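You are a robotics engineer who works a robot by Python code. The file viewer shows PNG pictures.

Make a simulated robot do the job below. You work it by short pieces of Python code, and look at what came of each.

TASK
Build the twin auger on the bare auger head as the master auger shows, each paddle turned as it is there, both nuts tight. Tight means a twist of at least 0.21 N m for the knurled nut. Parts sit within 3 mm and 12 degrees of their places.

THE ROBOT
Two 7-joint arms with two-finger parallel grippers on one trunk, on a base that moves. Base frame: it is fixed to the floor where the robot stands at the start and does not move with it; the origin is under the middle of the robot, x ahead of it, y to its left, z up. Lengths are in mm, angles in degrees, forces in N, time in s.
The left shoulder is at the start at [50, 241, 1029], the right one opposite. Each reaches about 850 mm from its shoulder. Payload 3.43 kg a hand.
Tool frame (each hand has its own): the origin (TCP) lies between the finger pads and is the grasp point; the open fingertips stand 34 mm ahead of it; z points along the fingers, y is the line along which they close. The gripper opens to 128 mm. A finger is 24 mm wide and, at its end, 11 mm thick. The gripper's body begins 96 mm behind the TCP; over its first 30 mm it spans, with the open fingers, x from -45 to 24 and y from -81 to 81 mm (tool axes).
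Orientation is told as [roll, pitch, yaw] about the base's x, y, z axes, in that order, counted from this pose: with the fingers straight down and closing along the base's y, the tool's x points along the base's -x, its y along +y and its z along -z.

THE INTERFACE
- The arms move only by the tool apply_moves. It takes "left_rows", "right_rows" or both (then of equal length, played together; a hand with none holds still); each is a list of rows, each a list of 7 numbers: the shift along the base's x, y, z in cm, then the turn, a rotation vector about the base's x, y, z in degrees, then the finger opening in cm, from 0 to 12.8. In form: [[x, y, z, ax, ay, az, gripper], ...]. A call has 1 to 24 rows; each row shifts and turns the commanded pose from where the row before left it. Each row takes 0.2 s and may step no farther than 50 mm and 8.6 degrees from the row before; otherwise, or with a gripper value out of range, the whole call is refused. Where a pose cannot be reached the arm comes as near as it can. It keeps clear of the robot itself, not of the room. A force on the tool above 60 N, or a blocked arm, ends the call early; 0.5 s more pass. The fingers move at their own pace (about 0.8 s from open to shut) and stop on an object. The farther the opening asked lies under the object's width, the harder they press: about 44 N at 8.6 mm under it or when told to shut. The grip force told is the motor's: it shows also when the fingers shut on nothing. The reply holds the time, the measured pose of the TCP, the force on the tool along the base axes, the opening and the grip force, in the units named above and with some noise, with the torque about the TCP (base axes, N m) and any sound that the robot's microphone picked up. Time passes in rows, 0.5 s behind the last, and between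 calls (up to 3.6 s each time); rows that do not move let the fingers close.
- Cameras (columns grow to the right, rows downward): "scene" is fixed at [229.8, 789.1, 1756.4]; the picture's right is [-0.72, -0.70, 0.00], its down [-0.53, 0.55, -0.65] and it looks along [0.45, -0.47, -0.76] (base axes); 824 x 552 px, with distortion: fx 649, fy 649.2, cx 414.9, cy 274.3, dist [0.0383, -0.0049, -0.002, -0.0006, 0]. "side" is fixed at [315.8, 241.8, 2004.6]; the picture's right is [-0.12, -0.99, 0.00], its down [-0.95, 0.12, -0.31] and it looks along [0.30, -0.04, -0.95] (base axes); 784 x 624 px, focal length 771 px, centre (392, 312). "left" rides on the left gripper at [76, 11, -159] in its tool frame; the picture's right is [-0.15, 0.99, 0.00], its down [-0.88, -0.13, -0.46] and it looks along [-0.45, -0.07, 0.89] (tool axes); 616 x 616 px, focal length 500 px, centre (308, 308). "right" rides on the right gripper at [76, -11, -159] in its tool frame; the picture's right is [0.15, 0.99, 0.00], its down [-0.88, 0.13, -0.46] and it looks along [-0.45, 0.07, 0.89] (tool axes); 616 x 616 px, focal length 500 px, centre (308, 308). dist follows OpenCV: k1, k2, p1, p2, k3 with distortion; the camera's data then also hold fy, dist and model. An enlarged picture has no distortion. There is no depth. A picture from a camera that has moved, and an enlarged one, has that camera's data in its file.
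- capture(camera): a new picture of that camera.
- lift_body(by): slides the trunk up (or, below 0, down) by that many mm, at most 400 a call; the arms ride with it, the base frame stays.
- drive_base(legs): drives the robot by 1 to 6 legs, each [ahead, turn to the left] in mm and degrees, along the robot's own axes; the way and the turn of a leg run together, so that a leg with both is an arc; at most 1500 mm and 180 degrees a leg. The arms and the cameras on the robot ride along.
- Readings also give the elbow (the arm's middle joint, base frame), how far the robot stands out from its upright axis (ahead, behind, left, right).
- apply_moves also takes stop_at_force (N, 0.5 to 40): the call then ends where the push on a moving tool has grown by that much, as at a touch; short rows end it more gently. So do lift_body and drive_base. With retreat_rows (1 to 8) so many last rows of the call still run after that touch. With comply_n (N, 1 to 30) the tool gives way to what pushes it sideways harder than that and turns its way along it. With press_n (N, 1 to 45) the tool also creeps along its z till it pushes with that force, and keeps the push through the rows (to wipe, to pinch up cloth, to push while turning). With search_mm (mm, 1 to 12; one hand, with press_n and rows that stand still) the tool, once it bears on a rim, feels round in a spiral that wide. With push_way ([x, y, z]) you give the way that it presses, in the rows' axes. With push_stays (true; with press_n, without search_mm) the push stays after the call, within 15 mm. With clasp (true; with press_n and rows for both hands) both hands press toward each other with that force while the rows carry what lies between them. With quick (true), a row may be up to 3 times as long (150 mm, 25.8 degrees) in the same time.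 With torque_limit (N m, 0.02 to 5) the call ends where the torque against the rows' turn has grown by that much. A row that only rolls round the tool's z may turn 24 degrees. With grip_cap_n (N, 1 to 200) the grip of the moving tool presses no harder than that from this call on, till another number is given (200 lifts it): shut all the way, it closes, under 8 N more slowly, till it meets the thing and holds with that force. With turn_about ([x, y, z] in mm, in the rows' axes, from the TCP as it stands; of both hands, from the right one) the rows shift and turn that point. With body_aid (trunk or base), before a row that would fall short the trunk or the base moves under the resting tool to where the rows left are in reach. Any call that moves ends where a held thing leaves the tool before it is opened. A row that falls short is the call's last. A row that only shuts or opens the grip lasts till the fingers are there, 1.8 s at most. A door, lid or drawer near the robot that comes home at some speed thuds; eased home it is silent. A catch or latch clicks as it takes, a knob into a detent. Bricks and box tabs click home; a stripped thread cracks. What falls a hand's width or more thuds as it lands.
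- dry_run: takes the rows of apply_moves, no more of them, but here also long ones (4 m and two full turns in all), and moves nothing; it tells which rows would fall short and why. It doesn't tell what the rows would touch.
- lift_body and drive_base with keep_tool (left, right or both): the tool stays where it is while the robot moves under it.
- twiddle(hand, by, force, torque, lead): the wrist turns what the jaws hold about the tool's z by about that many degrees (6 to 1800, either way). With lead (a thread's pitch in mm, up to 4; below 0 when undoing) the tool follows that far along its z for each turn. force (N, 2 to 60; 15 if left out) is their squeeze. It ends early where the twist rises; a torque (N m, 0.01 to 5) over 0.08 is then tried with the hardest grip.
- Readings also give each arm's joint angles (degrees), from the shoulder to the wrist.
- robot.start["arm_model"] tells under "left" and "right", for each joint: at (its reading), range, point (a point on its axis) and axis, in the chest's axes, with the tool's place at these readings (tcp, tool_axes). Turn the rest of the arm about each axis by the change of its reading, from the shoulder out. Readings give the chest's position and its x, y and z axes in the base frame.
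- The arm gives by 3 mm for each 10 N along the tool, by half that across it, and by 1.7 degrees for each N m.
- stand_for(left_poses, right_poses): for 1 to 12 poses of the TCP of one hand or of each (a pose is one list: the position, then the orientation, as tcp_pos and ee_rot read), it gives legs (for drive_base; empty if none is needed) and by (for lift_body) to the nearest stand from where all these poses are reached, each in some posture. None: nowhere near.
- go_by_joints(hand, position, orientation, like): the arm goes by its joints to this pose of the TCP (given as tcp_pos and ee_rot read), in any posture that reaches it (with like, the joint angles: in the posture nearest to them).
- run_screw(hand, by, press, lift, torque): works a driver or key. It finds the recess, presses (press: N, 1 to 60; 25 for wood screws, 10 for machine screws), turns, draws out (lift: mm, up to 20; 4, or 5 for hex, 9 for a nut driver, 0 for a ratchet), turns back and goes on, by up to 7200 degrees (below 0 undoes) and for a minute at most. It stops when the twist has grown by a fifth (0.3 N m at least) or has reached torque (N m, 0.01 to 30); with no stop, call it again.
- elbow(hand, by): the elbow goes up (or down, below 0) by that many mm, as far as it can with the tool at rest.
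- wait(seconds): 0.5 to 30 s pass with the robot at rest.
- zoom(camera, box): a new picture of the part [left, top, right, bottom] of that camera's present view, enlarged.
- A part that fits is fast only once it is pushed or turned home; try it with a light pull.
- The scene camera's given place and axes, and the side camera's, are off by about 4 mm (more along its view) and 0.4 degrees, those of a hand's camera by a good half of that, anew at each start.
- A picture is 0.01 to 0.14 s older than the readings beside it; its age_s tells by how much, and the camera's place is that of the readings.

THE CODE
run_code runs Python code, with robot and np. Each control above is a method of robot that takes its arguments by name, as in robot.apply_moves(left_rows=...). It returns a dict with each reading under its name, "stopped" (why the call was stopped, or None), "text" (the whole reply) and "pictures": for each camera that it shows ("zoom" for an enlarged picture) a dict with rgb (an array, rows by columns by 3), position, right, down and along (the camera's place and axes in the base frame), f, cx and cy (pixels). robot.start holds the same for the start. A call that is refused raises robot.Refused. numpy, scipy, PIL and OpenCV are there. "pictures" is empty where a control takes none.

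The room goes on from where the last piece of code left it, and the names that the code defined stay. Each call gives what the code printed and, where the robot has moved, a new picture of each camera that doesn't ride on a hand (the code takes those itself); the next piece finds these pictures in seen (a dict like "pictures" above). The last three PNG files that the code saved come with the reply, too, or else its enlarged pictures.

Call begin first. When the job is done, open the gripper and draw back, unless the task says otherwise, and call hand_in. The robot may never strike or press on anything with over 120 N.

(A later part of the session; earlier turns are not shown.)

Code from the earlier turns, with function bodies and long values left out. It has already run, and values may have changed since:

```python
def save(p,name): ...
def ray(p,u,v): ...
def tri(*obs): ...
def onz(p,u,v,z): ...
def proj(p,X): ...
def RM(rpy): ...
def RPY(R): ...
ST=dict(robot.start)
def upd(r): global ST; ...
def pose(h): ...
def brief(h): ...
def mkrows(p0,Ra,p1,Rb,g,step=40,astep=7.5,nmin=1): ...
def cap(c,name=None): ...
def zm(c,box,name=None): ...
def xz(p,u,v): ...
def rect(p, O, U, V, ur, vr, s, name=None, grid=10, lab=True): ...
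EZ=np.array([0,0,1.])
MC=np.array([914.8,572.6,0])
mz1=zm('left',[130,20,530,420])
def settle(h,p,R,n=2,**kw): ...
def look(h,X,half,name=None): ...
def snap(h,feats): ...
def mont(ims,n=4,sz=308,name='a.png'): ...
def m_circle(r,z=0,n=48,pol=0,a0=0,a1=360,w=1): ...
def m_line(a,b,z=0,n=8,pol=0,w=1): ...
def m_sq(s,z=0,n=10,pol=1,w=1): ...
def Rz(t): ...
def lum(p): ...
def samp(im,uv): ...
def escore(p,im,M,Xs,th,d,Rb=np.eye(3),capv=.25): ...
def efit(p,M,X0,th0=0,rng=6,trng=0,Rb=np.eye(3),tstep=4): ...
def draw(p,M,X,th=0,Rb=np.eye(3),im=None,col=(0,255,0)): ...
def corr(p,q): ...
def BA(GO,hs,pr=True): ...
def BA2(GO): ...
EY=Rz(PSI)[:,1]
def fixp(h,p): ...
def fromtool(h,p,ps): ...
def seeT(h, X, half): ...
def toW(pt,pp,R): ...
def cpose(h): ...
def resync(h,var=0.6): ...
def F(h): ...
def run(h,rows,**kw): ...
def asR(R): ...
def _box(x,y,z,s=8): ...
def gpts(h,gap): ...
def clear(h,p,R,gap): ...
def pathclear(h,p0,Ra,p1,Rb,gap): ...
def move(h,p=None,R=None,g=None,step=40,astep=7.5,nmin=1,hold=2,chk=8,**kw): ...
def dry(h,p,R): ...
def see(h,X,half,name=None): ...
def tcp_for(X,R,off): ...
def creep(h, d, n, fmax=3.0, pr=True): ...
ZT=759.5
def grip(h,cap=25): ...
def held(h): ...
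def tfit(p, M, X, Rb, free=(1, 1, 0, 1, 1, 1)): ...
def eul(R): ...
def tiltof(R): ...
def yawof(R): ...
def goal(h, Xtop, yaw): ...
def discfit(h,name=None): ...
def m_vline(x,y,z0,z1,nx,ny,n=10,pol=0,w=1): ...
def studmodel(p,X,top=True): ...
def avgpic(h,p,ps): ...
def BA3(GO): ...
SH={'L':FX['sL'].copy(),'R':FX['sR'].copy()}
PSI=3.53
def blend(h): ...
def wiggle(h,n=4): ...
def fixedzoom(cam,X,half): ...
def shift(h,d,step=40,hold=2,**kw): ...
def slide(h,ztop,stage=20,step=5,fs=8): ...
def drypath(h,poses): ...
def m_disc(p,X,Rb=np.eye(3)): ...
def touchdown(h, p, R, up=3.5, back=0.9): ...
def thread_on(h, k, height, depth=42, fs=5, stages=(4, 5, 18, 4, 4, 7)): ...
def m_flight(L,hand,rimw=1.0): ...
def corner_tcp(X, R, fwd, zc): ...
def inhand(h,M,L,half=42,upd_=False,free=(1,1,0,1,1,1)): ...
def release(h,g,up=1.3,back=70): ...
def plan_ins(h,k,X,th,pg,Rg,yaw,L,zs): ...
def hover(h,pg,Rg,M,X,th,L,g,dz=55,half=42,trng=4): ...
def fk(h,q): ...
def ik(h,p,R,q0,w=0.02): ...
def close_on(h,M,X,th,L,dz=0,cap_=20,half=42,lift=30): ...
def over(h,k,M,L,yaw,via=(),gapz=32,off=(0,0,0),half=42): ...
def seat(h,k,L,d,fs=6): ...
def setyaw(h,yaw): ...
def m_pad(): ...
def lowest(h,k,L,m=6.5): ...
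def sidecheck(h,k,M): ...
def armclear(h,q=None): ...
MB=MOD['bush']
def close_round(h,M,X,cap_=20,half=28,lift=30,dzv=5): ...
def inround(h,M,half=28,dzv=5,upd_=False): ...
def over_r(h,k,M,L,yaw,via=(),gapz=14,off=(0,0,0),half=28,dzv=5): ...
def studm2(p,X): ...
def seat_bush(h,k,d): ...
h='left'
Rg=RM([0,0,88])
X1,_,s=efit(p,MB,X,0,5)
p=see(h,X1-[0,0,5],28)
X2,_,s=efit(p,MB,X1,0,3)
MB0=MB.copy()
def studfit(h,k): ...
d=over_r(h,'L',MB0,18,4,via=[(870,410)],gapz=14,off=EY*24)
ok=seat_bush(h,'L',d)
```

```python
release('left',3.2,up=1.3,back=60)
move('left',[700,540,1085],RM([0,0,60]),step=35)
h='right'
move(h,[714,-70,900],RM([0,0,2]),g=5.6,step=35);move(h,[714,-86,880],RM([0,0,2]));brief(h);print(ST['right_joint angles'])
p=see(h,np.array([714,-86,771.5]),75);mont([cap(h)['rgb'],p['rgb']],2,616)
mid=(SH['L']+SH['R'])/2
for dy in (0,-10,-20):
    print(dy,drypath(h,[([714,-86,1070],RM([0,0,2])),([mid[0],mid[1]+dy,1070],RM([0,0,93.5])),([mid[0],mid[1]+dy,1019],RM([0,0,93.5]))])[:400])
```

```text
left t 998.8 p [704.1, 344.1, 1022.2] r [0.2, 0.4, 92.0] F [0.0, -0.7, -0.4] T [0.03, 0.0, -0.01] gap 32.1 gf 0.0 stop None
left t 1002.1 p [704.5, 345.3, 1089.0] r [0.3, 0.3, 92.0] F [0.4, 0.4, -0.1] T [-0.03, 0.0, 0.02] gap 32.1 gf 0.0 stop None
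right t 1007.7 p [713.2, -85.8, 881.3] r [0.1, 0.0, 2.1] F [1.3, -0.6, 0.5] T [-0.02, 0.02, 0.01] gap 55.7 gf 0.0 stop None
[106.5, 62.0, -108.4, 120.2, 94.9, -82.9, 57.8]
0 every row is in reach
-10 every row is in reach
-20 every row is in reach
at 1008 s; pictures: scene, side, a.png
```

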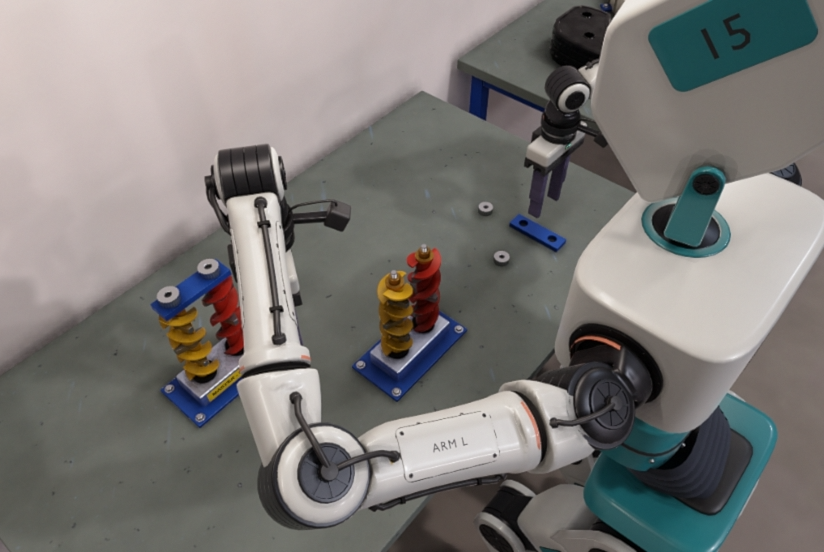

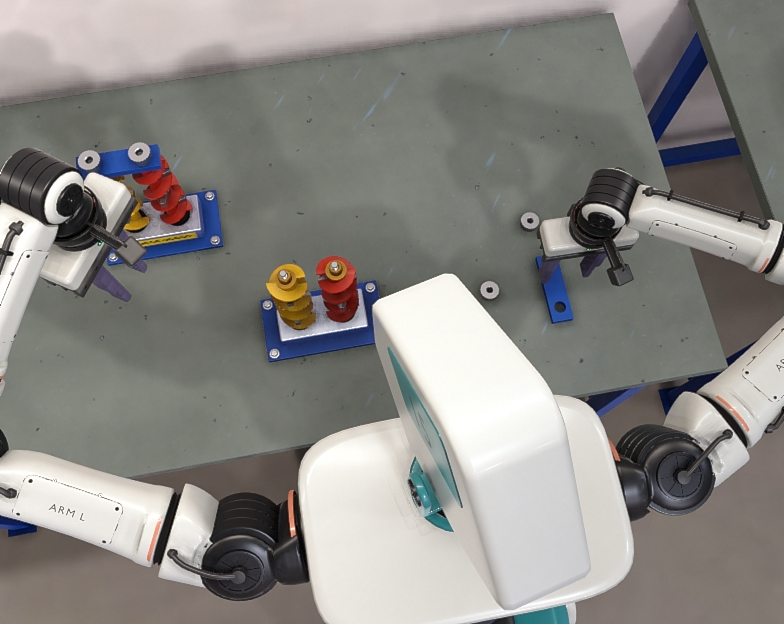

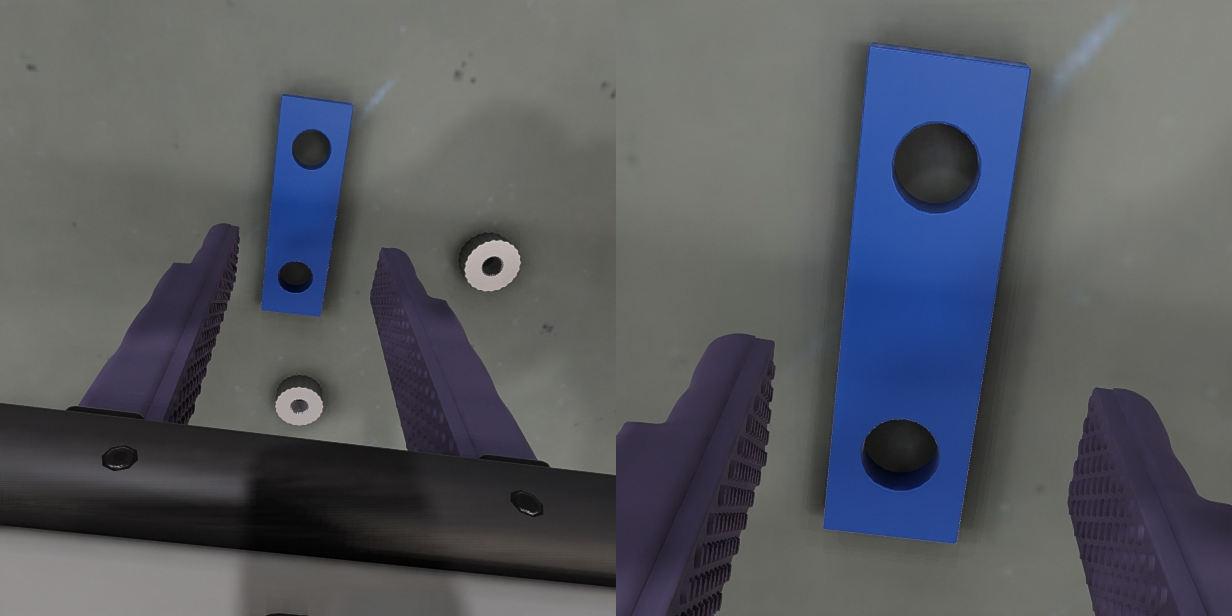

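```python
pb=see(h,np.array([712,-86,771.5]),66)
im=rect(pb,np.array([714,-86,771.5]),np.array([1.,0,0]),np.array([0,1.,0]),(-70,70),(-30,30),9) if False else None
cs=[]
for c in ([751,-84.5,771.5],[677.6,-87.7,771.5]):
    pz=see(h,np.array(c),22)
    best=max([(efit(pz,m_circle(r,0,48,0),c,0,4)[::2]+(r,)) for r in np.arange(9,10.8,.2)],key=lambda t:t[1]);print(best);cs.append((pz,best))
print(np.linalg.norm(cs[0][1][0]-cs[1][1][0]))
mont([draw(pz,m_circle(b[2],0,48,0),b[0]) for pz,b in cs],2,616)
```

```text
(array([753.31, -84.91, 771.5 ]), np.float64(0.9742498182157447), np.float64(9.999999999999996))
(array([681.52, -89.27, 771.5 ]), np.float64(0.9427476028120317), np.float64(9.999999999999996))
71.91881185327888
at 1008 s; pictures: a.png
```

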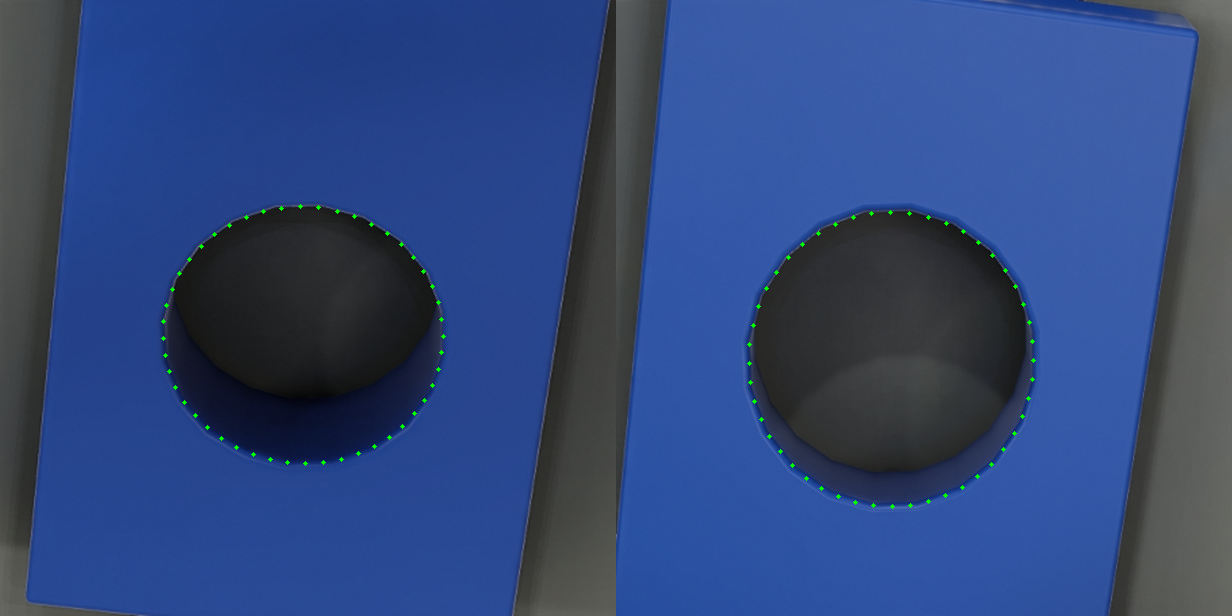

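```python
def sh_(M,d):
    M=M.copy();M[:,:3]+=d;return M
MBR=np.vstack([sh_(m_circle(10,0,40,0),[36,0,0]),sh_(m_circle(10,0,40,0),[-36,0,0]),m_line([-60,18],[-15,18],0,8),m_line([-60,-18],[-15,-18],0,8),m_line([15,18],[60,18],0,8),m_line([15,-18],[60,-18],0,8),m_line([60,-18],[60,18],0,8)])
Xb=np.array([717.4,-87.1,771.5]);Xb,thb,s=efit(pb,MBR,Xb,3.5,2,2,tstep=1);print(Xb,thb,s);i0=draw(pb,MBR,Xb,thb)
Rg=RM([0,0,thb])
move(h,[Xb[0],Xb[1],ZT+2.5+34+14],Rg,g=5.2,step=20,chk=None,stop_at_force=6);brief(h)
p=see(h,Xb-Rz(thb)[:,0]*8,66);Xb2,thb2,s=efit(p,MBR,Xb,thb,2,2,tstep=1);print(Xb2,thb2,s)
mont([i0,draw(p,MBR,Xb2,thb2)],2,616)
```

```text
[717.45 -87.13 771.5 ] 3.58194088495817 0.8849823316056664
right t 1011.0 p [717.7, -87.5, 810.1] r [0.1, 0.2, 3.6] F [0.1, 0.3, -0.6] T [0.03, 0.02, 0.01] gap 51.6 gf 0.1 stop None
[716.55 -86.69 771.5 ] 3.587848157457529 0.8736612385371719
at 1011 s; pictures: scene, side, a.png
```

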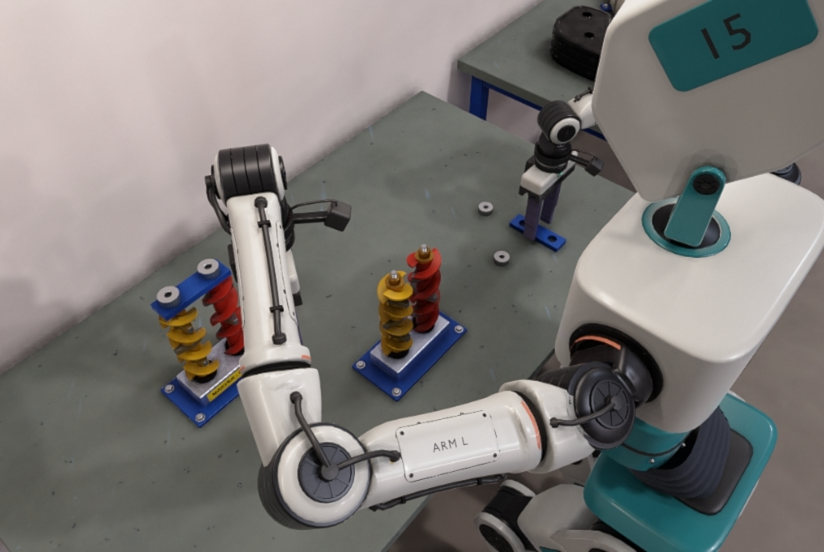

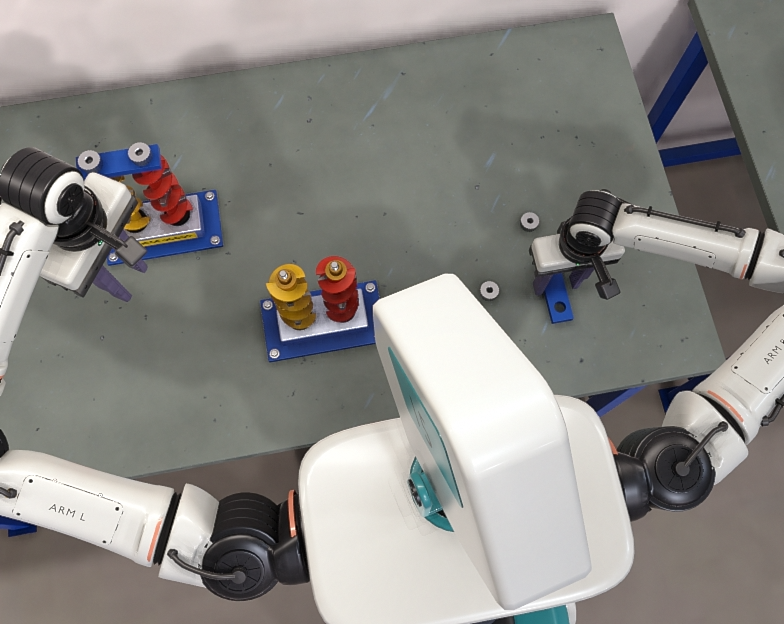

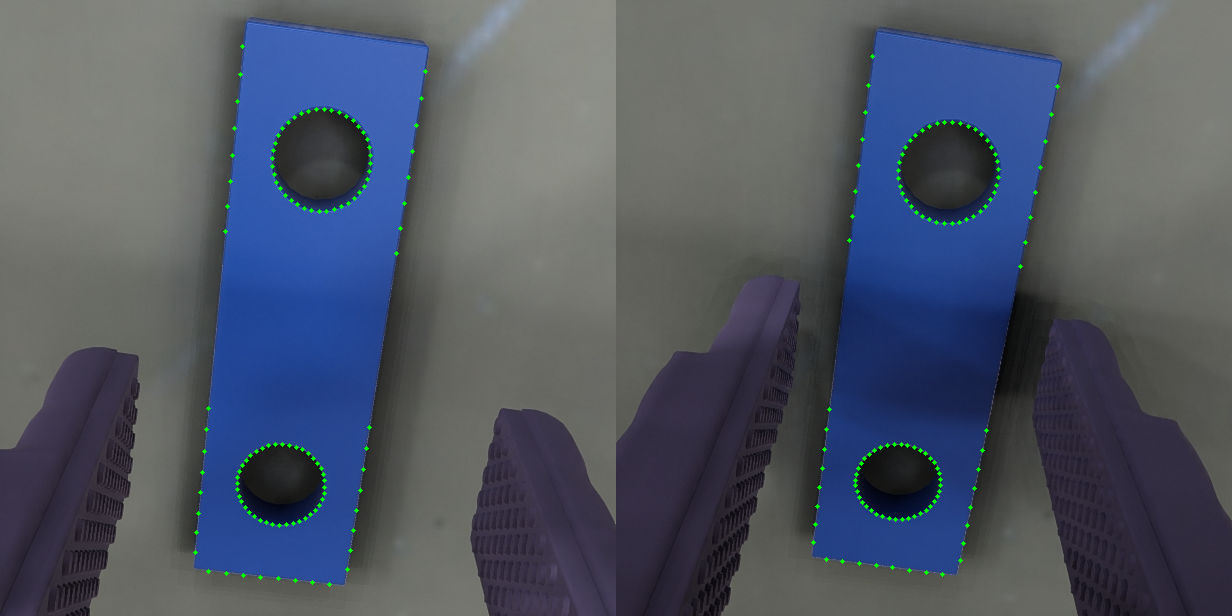

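```python
move(h,[Xb2[0],Xb2[1],ZT+2+34],RM([0,0,thb2]),step=4,chk=None,stop_at_force=5);brief(h)
if not ST['stopped']:
    close_on(h,MBR,Xb2,thb2,12,cap_=30,half=64,lift=30)
```

```text
right t 1012.5 p [716.0, -87.7, 794.1] r [0.1, 0.2, 3.6] F [-0.4, -0.5, -0.4] T [-0.01, 0.02, 0.03] gap 51.6 gf 0.1 stop None
before [716.25 -86.43 771.5 ] 3.59 0.86
right t 1014.0 p [716.1, -87.7, 794.1] r [0.1, 0.2, 3.6] F [-0.3, -0.1, 0.1] T [-0.03, -0.06, 0.02] gap 35.5 gf 26.0 stop None
after  [716.02 -86.79 771.5 ] 3.7 0.87
hold [ 0.25  0.27 23.48]
in hand: d [-0.26  0.32  0.  ] dth -0.21 0.54 | free d [-0.22  0.31 -0.  ] tilt [-0.37  3.74] yaw 3.47 0.32
right t 1015.1 p [716.4, -88.3, 825.6] r [0.1, 0.2, 3.6] F [0.0, -0.8, -1.3] T [-0.01, 0.05, 0.0] gap 35.5 gf 26.3 stop None
at 1015 s; pictures: scene, side, a.png
```

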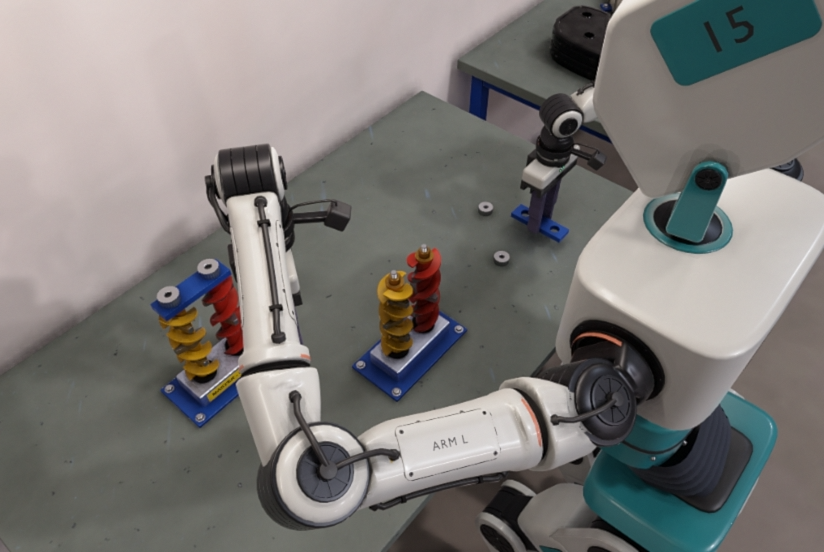

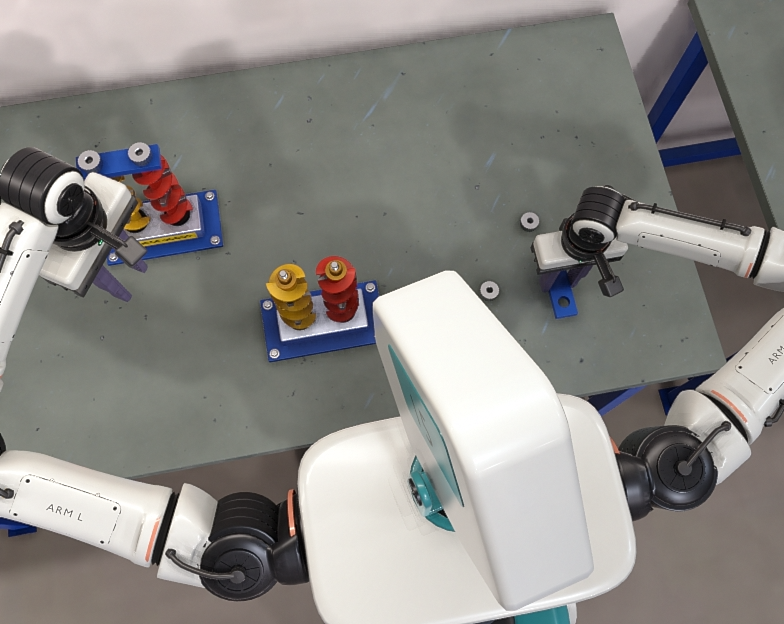

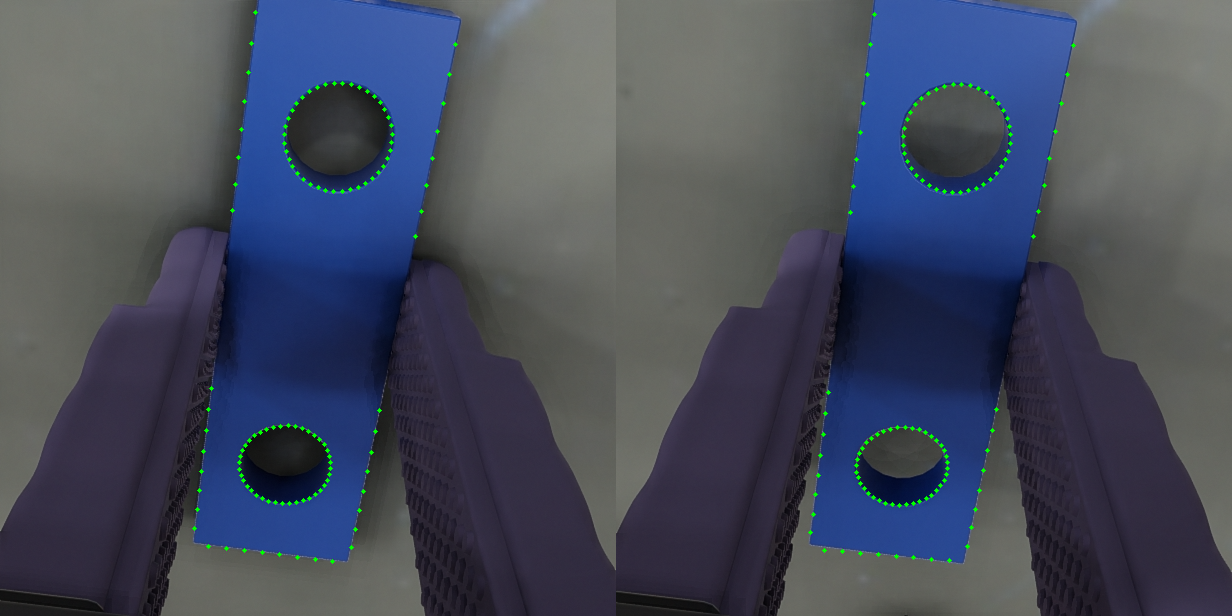

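```python
pt,Rt=goal(h,mid+[0,0,12+8],90+PSI);print(pt,RPY(Rt))
move(h,[714,-80,1085],step=35)
move(h,[712,150,1085],Rt,step=30)
move(h,[pt[0],pt[1],1075],Rt,step=30)
move(h,pt,Rt,step=10,stop_at_force=5);brief(h);wiggle(h,4)
X0,Rb=held(h)
p=see(h,X0-EY*5,66);Xh,thh,s=efit(p,MBR,X0,0,2,2,Rb,tstep=1);print(Xh-X0,thh,s);i0=draw(p,MBR,Xh,thh,Rb)
Xs,i1=studfit(h,'R');Xs2,i2=studfit(h,'L')
mont([i0,i1,i2],3,500)
```

```text
[ 706.86  309.63 1051.73] [ 0.1   0.19 93.43]
right t 1023.5 p [707.2, 309.0, 1052.2] r [0.3, 0.4, 93.1] F [-0.3, -0.1, -1.8] T [0.0, 0.02, -0.01] gap 35.5 gf 25.8 stop None
[-0.13 -0.1  -0.  ] -0.17659280591421464 0.6598287613647448
stud R [-0.8  -0.61  0.  ] 0.8
stud L [-0.4   3.94  0.  ] 0.3
at 1026 s; pictures: scene, side, a.png
```

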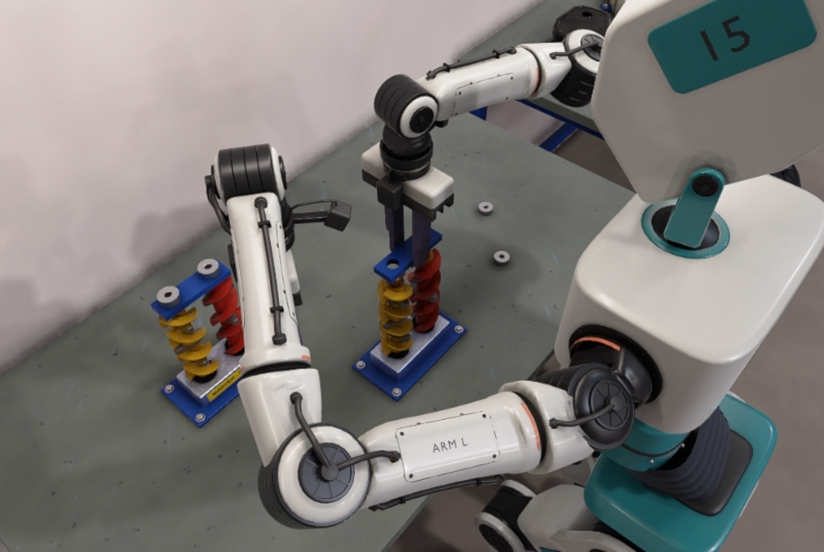

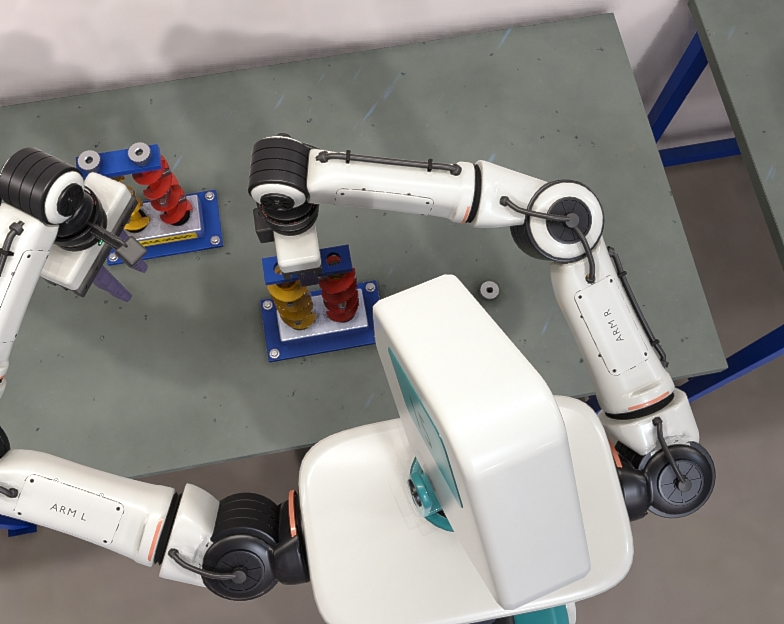

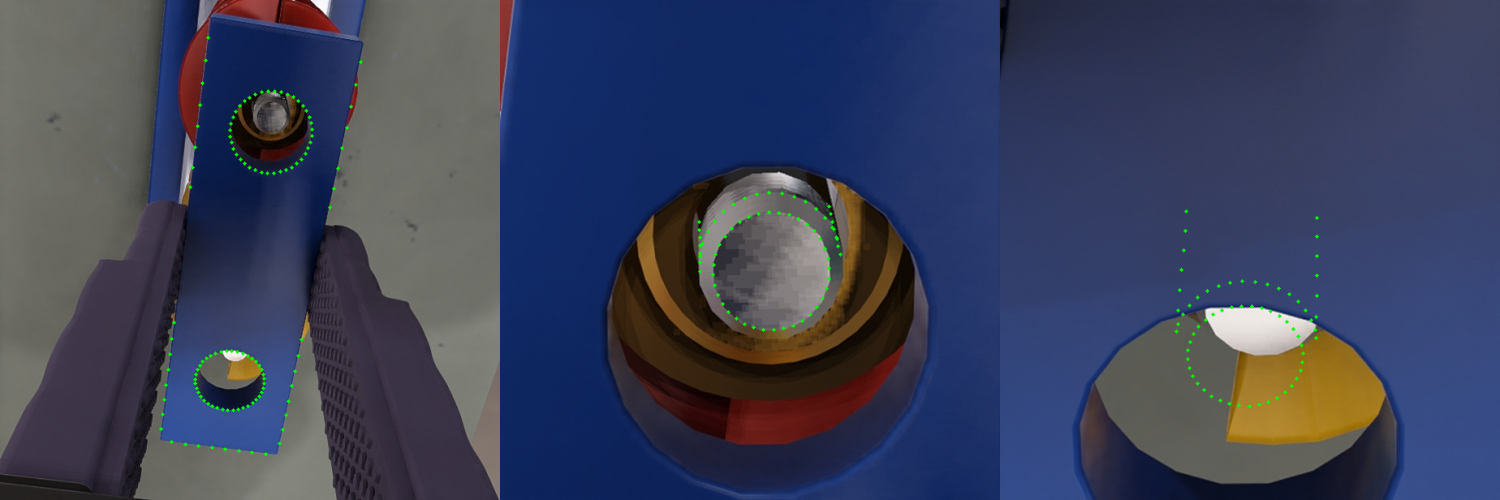

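```python
dR=(Xh-Rb@Rz(thh)[:,0]*36)-Xs;print(dR)
shift(h,[-dR[0],-dR[1],0],step=4)
shift(h,[0,0,-14],step=4,stop_at_force=4);brief(h)
def holecheck():
    X0,Rb=held(h);ims=[];out={}
    for k,sg in(('R',-1),('L',1)):
        c=X0+Rb[:,0]*36*sg;p=see(h,c-[0,0,3],16)
        Xc,_,s=efit(p,m_circle(10,0,60,0),c,0,1.5,0,Rb);M=m_circle(3.95,0,36,0);Xs,_,s2=efit(p,M,SH[k],0,2.5)
        print(k,'hole',Xc-c,round(s,2),'stud',Xs-SH[k],round(s2,2),'hole-stud',Xc-Xs);out[k]=Xc-Xs
        q=dict(p);q['rgb']=np.array(draw(p,M,Xs));ims.append(draw(q,m_circle(10,0,60,0),Xc,0,Rb))
    mont(ims,2,616);return out
o=holecheck()
```

```text
[ 0.64 -0.06 19.88]
right t 1028.5 p [707.2, 310.0, 1037.2] r [-0.1, 0.3, 93.1] F [0.3, 0.5, -1.3] T [0.01, -0.01, -0.02] gap 35.5 gf 25.7 stop None
R hole [-0.2  -0.03 -0.  ] 0.74 stud [-0.93 -0.89  0.  ] 0.96 hole-stud [0.25 0.86 5.94]
L hole [ 0.03 -0.14  0.  ] 0.91 stud [-0.89 -0.55  0.  ] 1.0 hole-stud [0.86 0.31 5.8 ]
at 1029 s; pictures: scene, side, a.png
```

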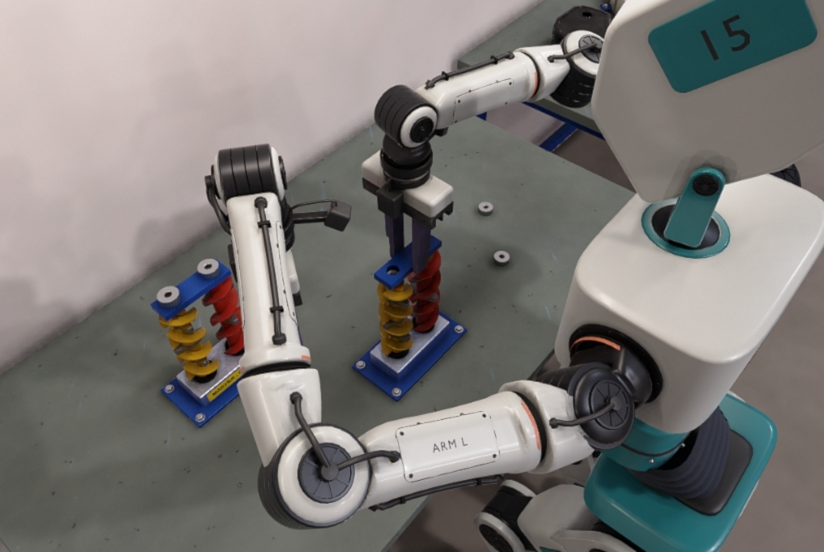

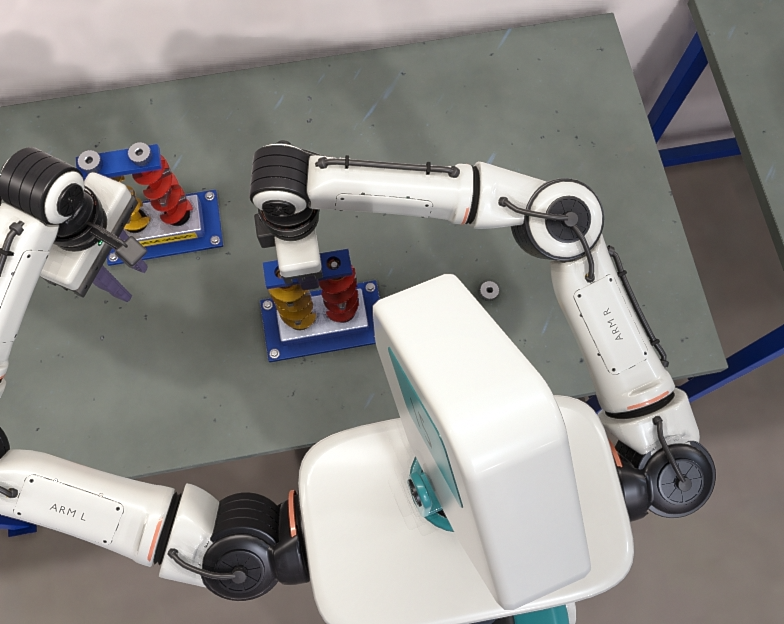

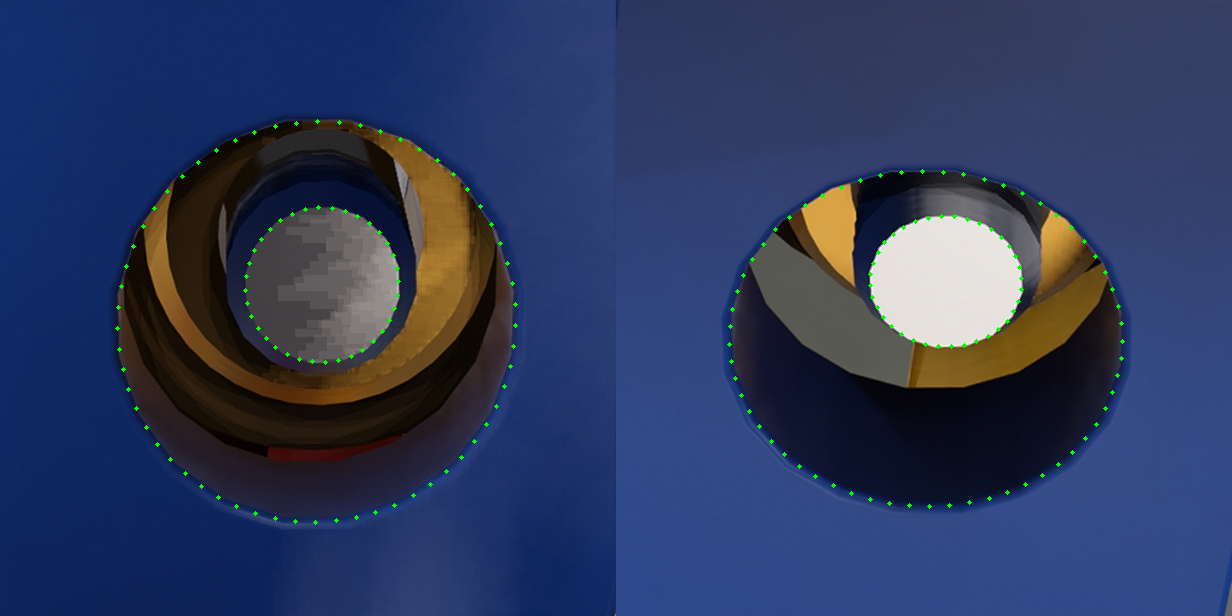

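```python
pp,R=cpose(h);dm=(o['L']+o['R'])/2
move(h,pp-[dm[0],dm[1],0],Rz(0.45)@R,chk=None)
o=holecheck()
for dz in (4,3,3,4):
    r=shift(h,[0,0,-dz],step=2,stop_at_force=4);print(held(h)[0],F(h),ST['right_wrist_torque'])
    if r['stopped'] or np.linalg.norm(F(h))>4: break
else:
    oo=creep(h,[0,0,-1.2],7,3,True);print('top',held(h)[0][2]+oo[-1][1][2]*.27)
p=see(h,held(h)[0]-EY*5,66);mont([cap(h)['rgb'],p['rgb']],2,616)
```

```text
R hole [-0.19 -0.03 -0.  ] 0.71 stud [-0.75 -0.83  0.  ] 0.96 hole-stud [-0.06  0.31  6.09]
L hole [ 0.08 -0.12  0.  ] 0.94 stud [-0.7  -0.66  0.  ] 1.0 hole-stud [-0.04 -0.09  6.05]
[ 705.92  308.93 1010.13] [ 0.1 -0.5 -1. ] [-0.01, 0.0, 0.03]
[ 705.87  308.87 1007.15] [-0.4  0.  -0.9] [-0.05, 0.0, -0.02]
[ 706.03  308.89 1004.37] [-0.6  0.1 -1. ] [-0.01, 0.01, 0.01]
[ 705.93  308.67 1000.32] [ 0.6  0.4 -0.8] [0.0, 0.02, 0.01]
[ 706.12  309.12 1022.66] [706.2, 309.5, 1022.9] [ 0.3  0.5 -0.2]
[ 706.12  309.12 1021.46] [706.2, 309.4, 1022.7] [-0.2  0.5  3.8]
top 999.0095384479592
at 1035 s; pictures: scene, side, a.png
```

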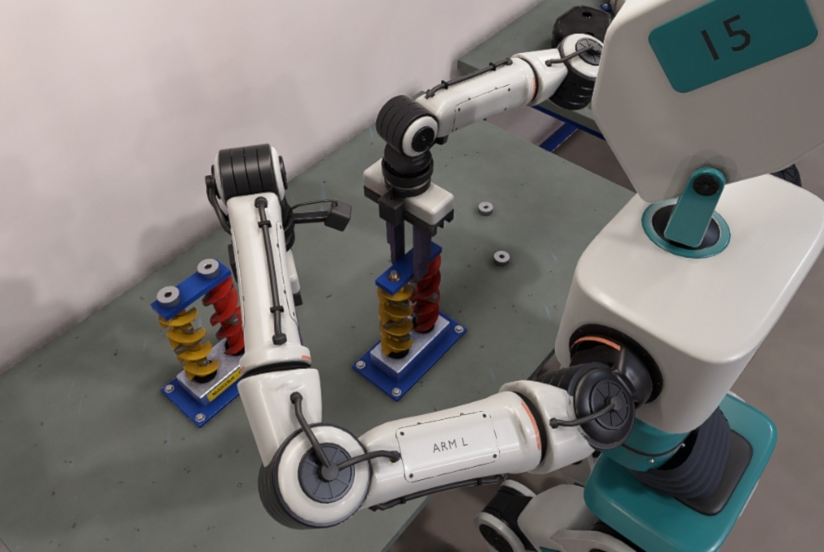

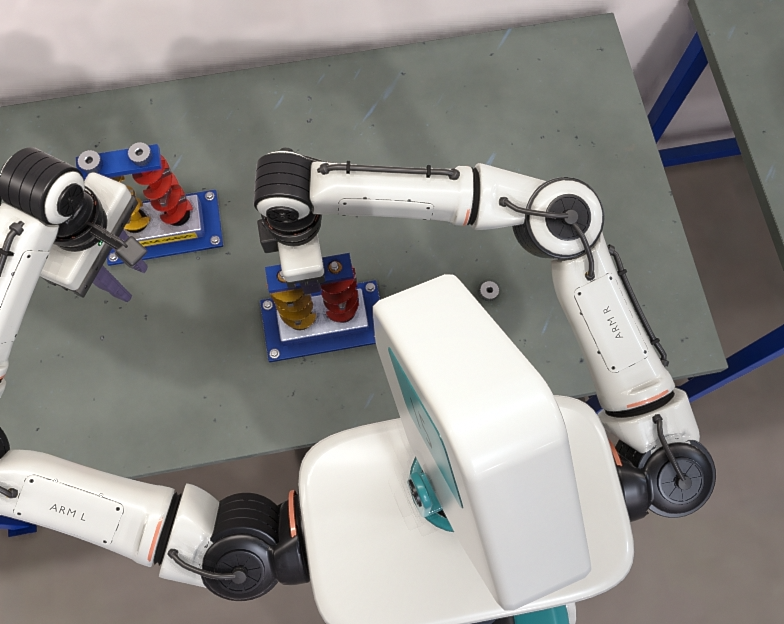

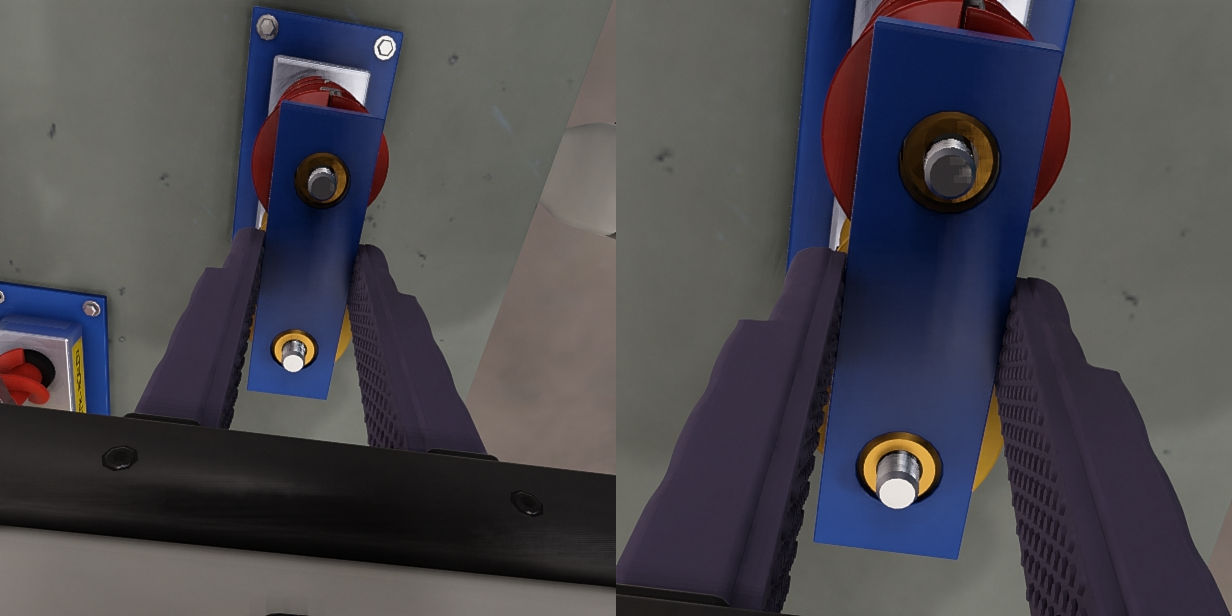

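```python
release(h,5.0,up=1.0,back=55)
move(h,[715,120,1085],step=35)
Rg=RM([0,0,93.5])
move(h,[724,35,870],Rg,g=4.6,step=35);move(h,[724,25,850],Rg);brief(h)
Xn=np.array([724,25,773.5]);p=see(h,Xn-[0,0,5],26);pn1=p
mont([cap(h)['rgb'],p['rgb']],2,616)
print(mz1['position'],mz1['along'],mz1['f'])
```

```text
right t 1037.2 p [706.2, 309.5, 1023.1] r [-0.1, 0.3, 93.6] F [0.0, -0.1, 0.6] T [-0.01, 0.0, -0.03] gap 50.4 gf 0.0 stop None
right t 1040.3 p [705.7, 310.2, 1084.4] r [-0.1, 0.3, 93.6] F [-0.5, -1.5, 0.5] T [-0.01, 0.01, 0.01] gap 50.4 gf 0.0 stop None
right t 1044.6 p [725.0, 25.3, 849.7] r [0.0, 0.2, 93.6] F [0.0, 0.1, 0.5] T [-0.01, -0.01, 0.01] gap 46.5 gf 0.0 stop None
[582.1 558.7 973.8] [ 1.   -0.01 -0.05] 770.7
at 1045 s; pictures: scene, side, a.png
```

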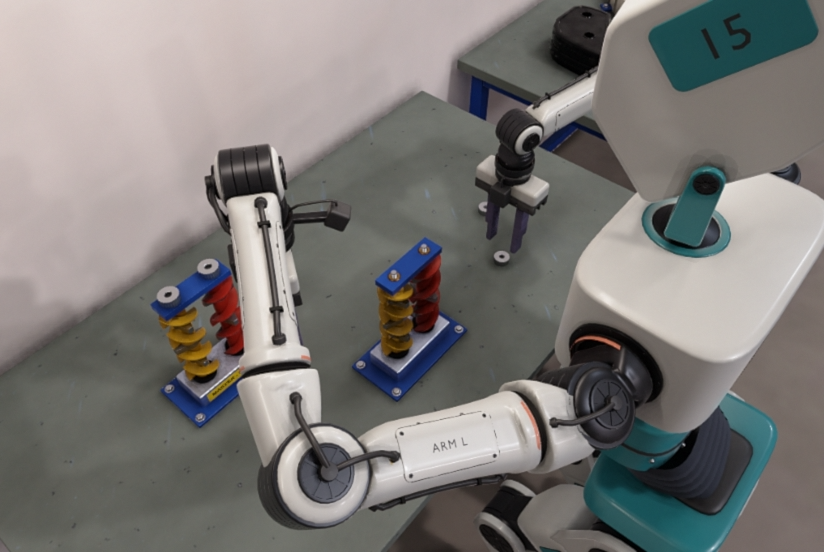

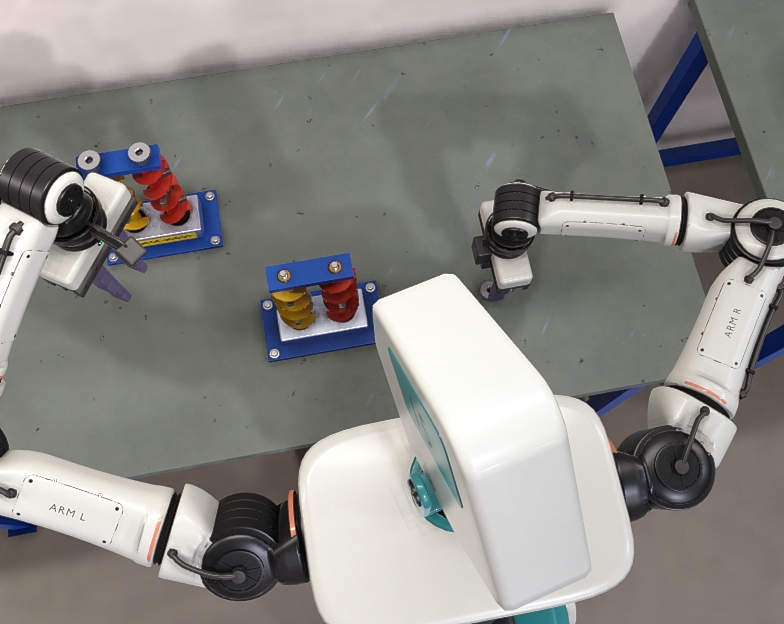

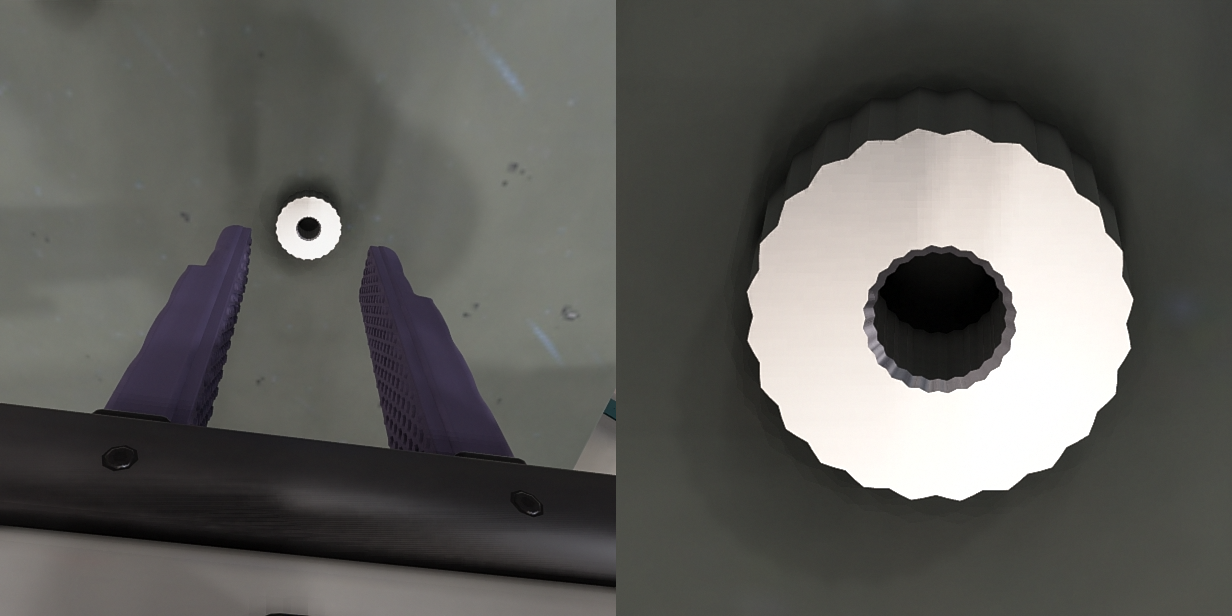

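```python
a=fixedzoom('scene',np.r_[mid[:2],900],135)
b=rect(mz1,MC,-EY,EZ,(-90,90),(760,1030),3.4)
mont([a['rgb'],np.array(b)],2,900)
```

```text
at 1045 s; pictures: a.png
```

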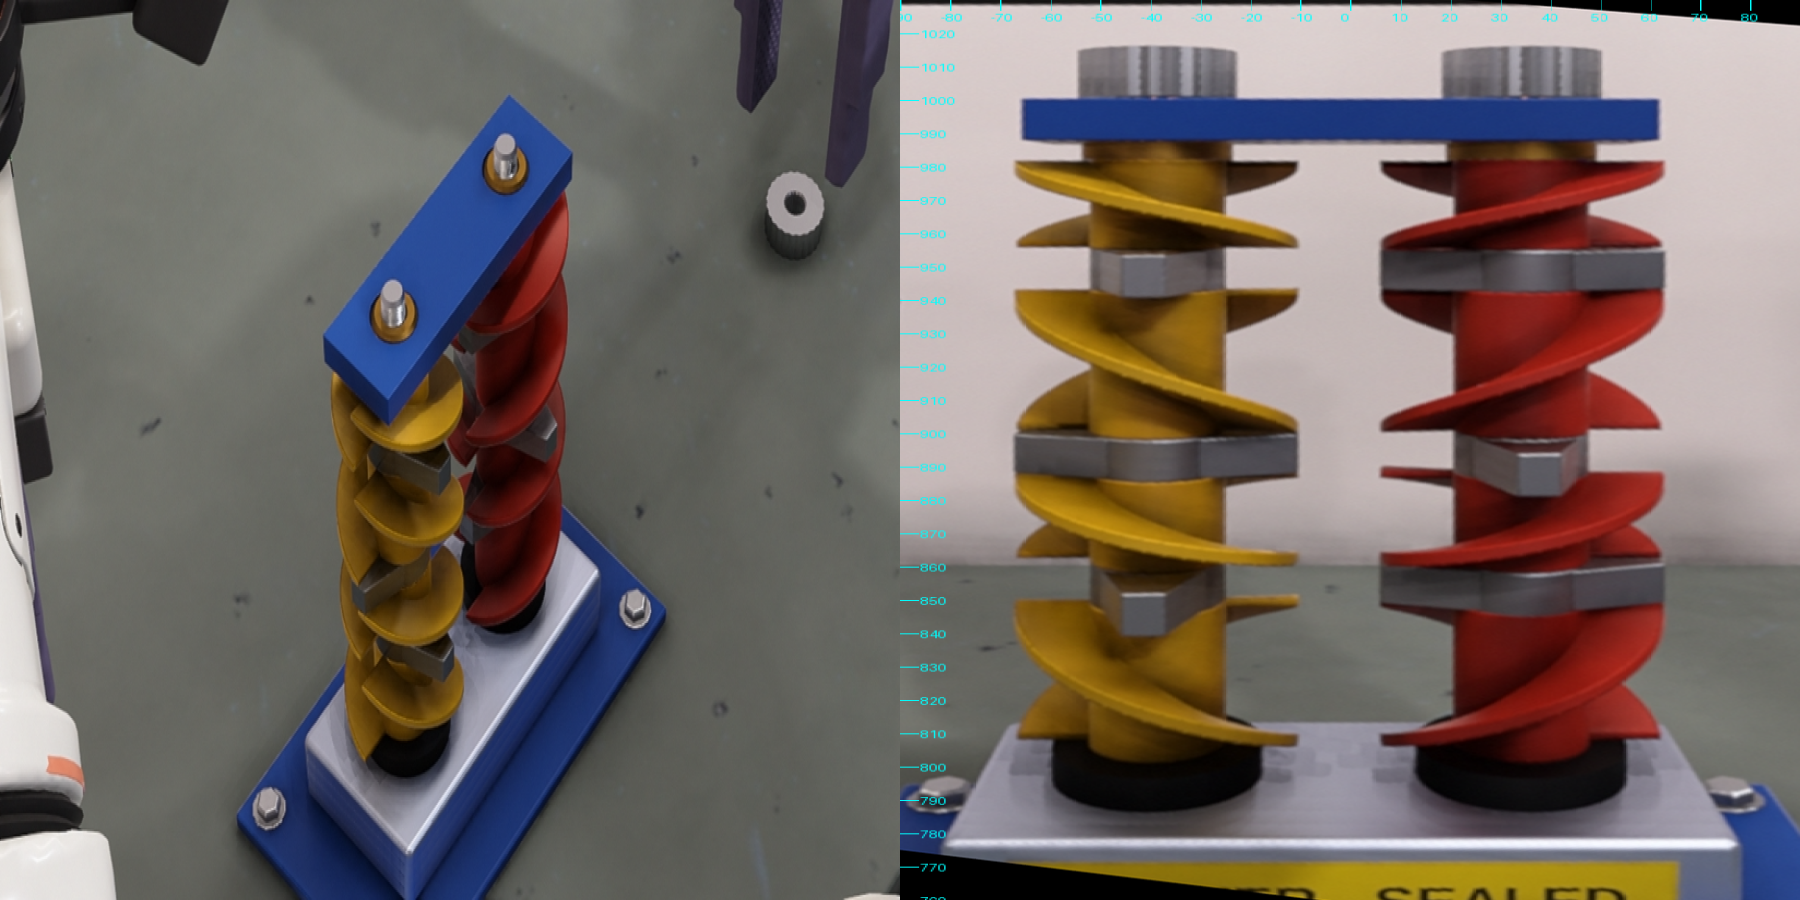

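```python
for z in (773.5,):
    c=np.array([724,25,z])
    bo=max([(efit(pn1,m_circle(r,0,96,-1),c,0,3)[::2]+(r,)) for r in np.arange(15,16.4,.2)],key=lambda t:t[1]);print(bo)
    bi=max([(efit(pn1,m_circle(r,0,96,1),c,0,3)[::2]+(r,)) for r in np.arange(5.8,6.8,.1)],key=lambda t:t[1]);print(bi)
MN=np.vstack([m_circle(bo[2],0,96,0),m_circle(bi[2],0,48,0)])
X1=bo[0];i0=draw(pn1,np.vstack([MN,m_circle(bo[2],-14,96,0)]),X1)
move(h,[X1[0],X1[1],ZT+3+34+14],Rg,g=4.4,step=15,chk=None,stop_at_force=6);brief(h)
p=see(h,X1-[0,0,5],26);X2,_,s=efit(p,MN,X1,0,3);print(X2,s)
mont([i0,draw(p,np.vstack([MN,m_circle(bo[2],-14,96,0)]),X2)],2,616)
```

```text
(array([723.31,  23.79, 773.5 ]), np.float64(0.9993742686665392), np.float64(15.599999999999998))
(array([722.86,  23.54, 773.5 ]), np.float64(0.9993796192921384), np.float64(5.8))
right t 1046.8 p [722.4, 24.0, 812.3] r [0.0, 0.2, 93.6] F [0.5, 0.1, -0.2] T [0.0, -0.01, -0.04] gap 43.8 gf 0.0 stop None
[724.38  23.54 773.5 ] 0.9987977734761382
at 1047 s; pictures: scene, side, a.png
```

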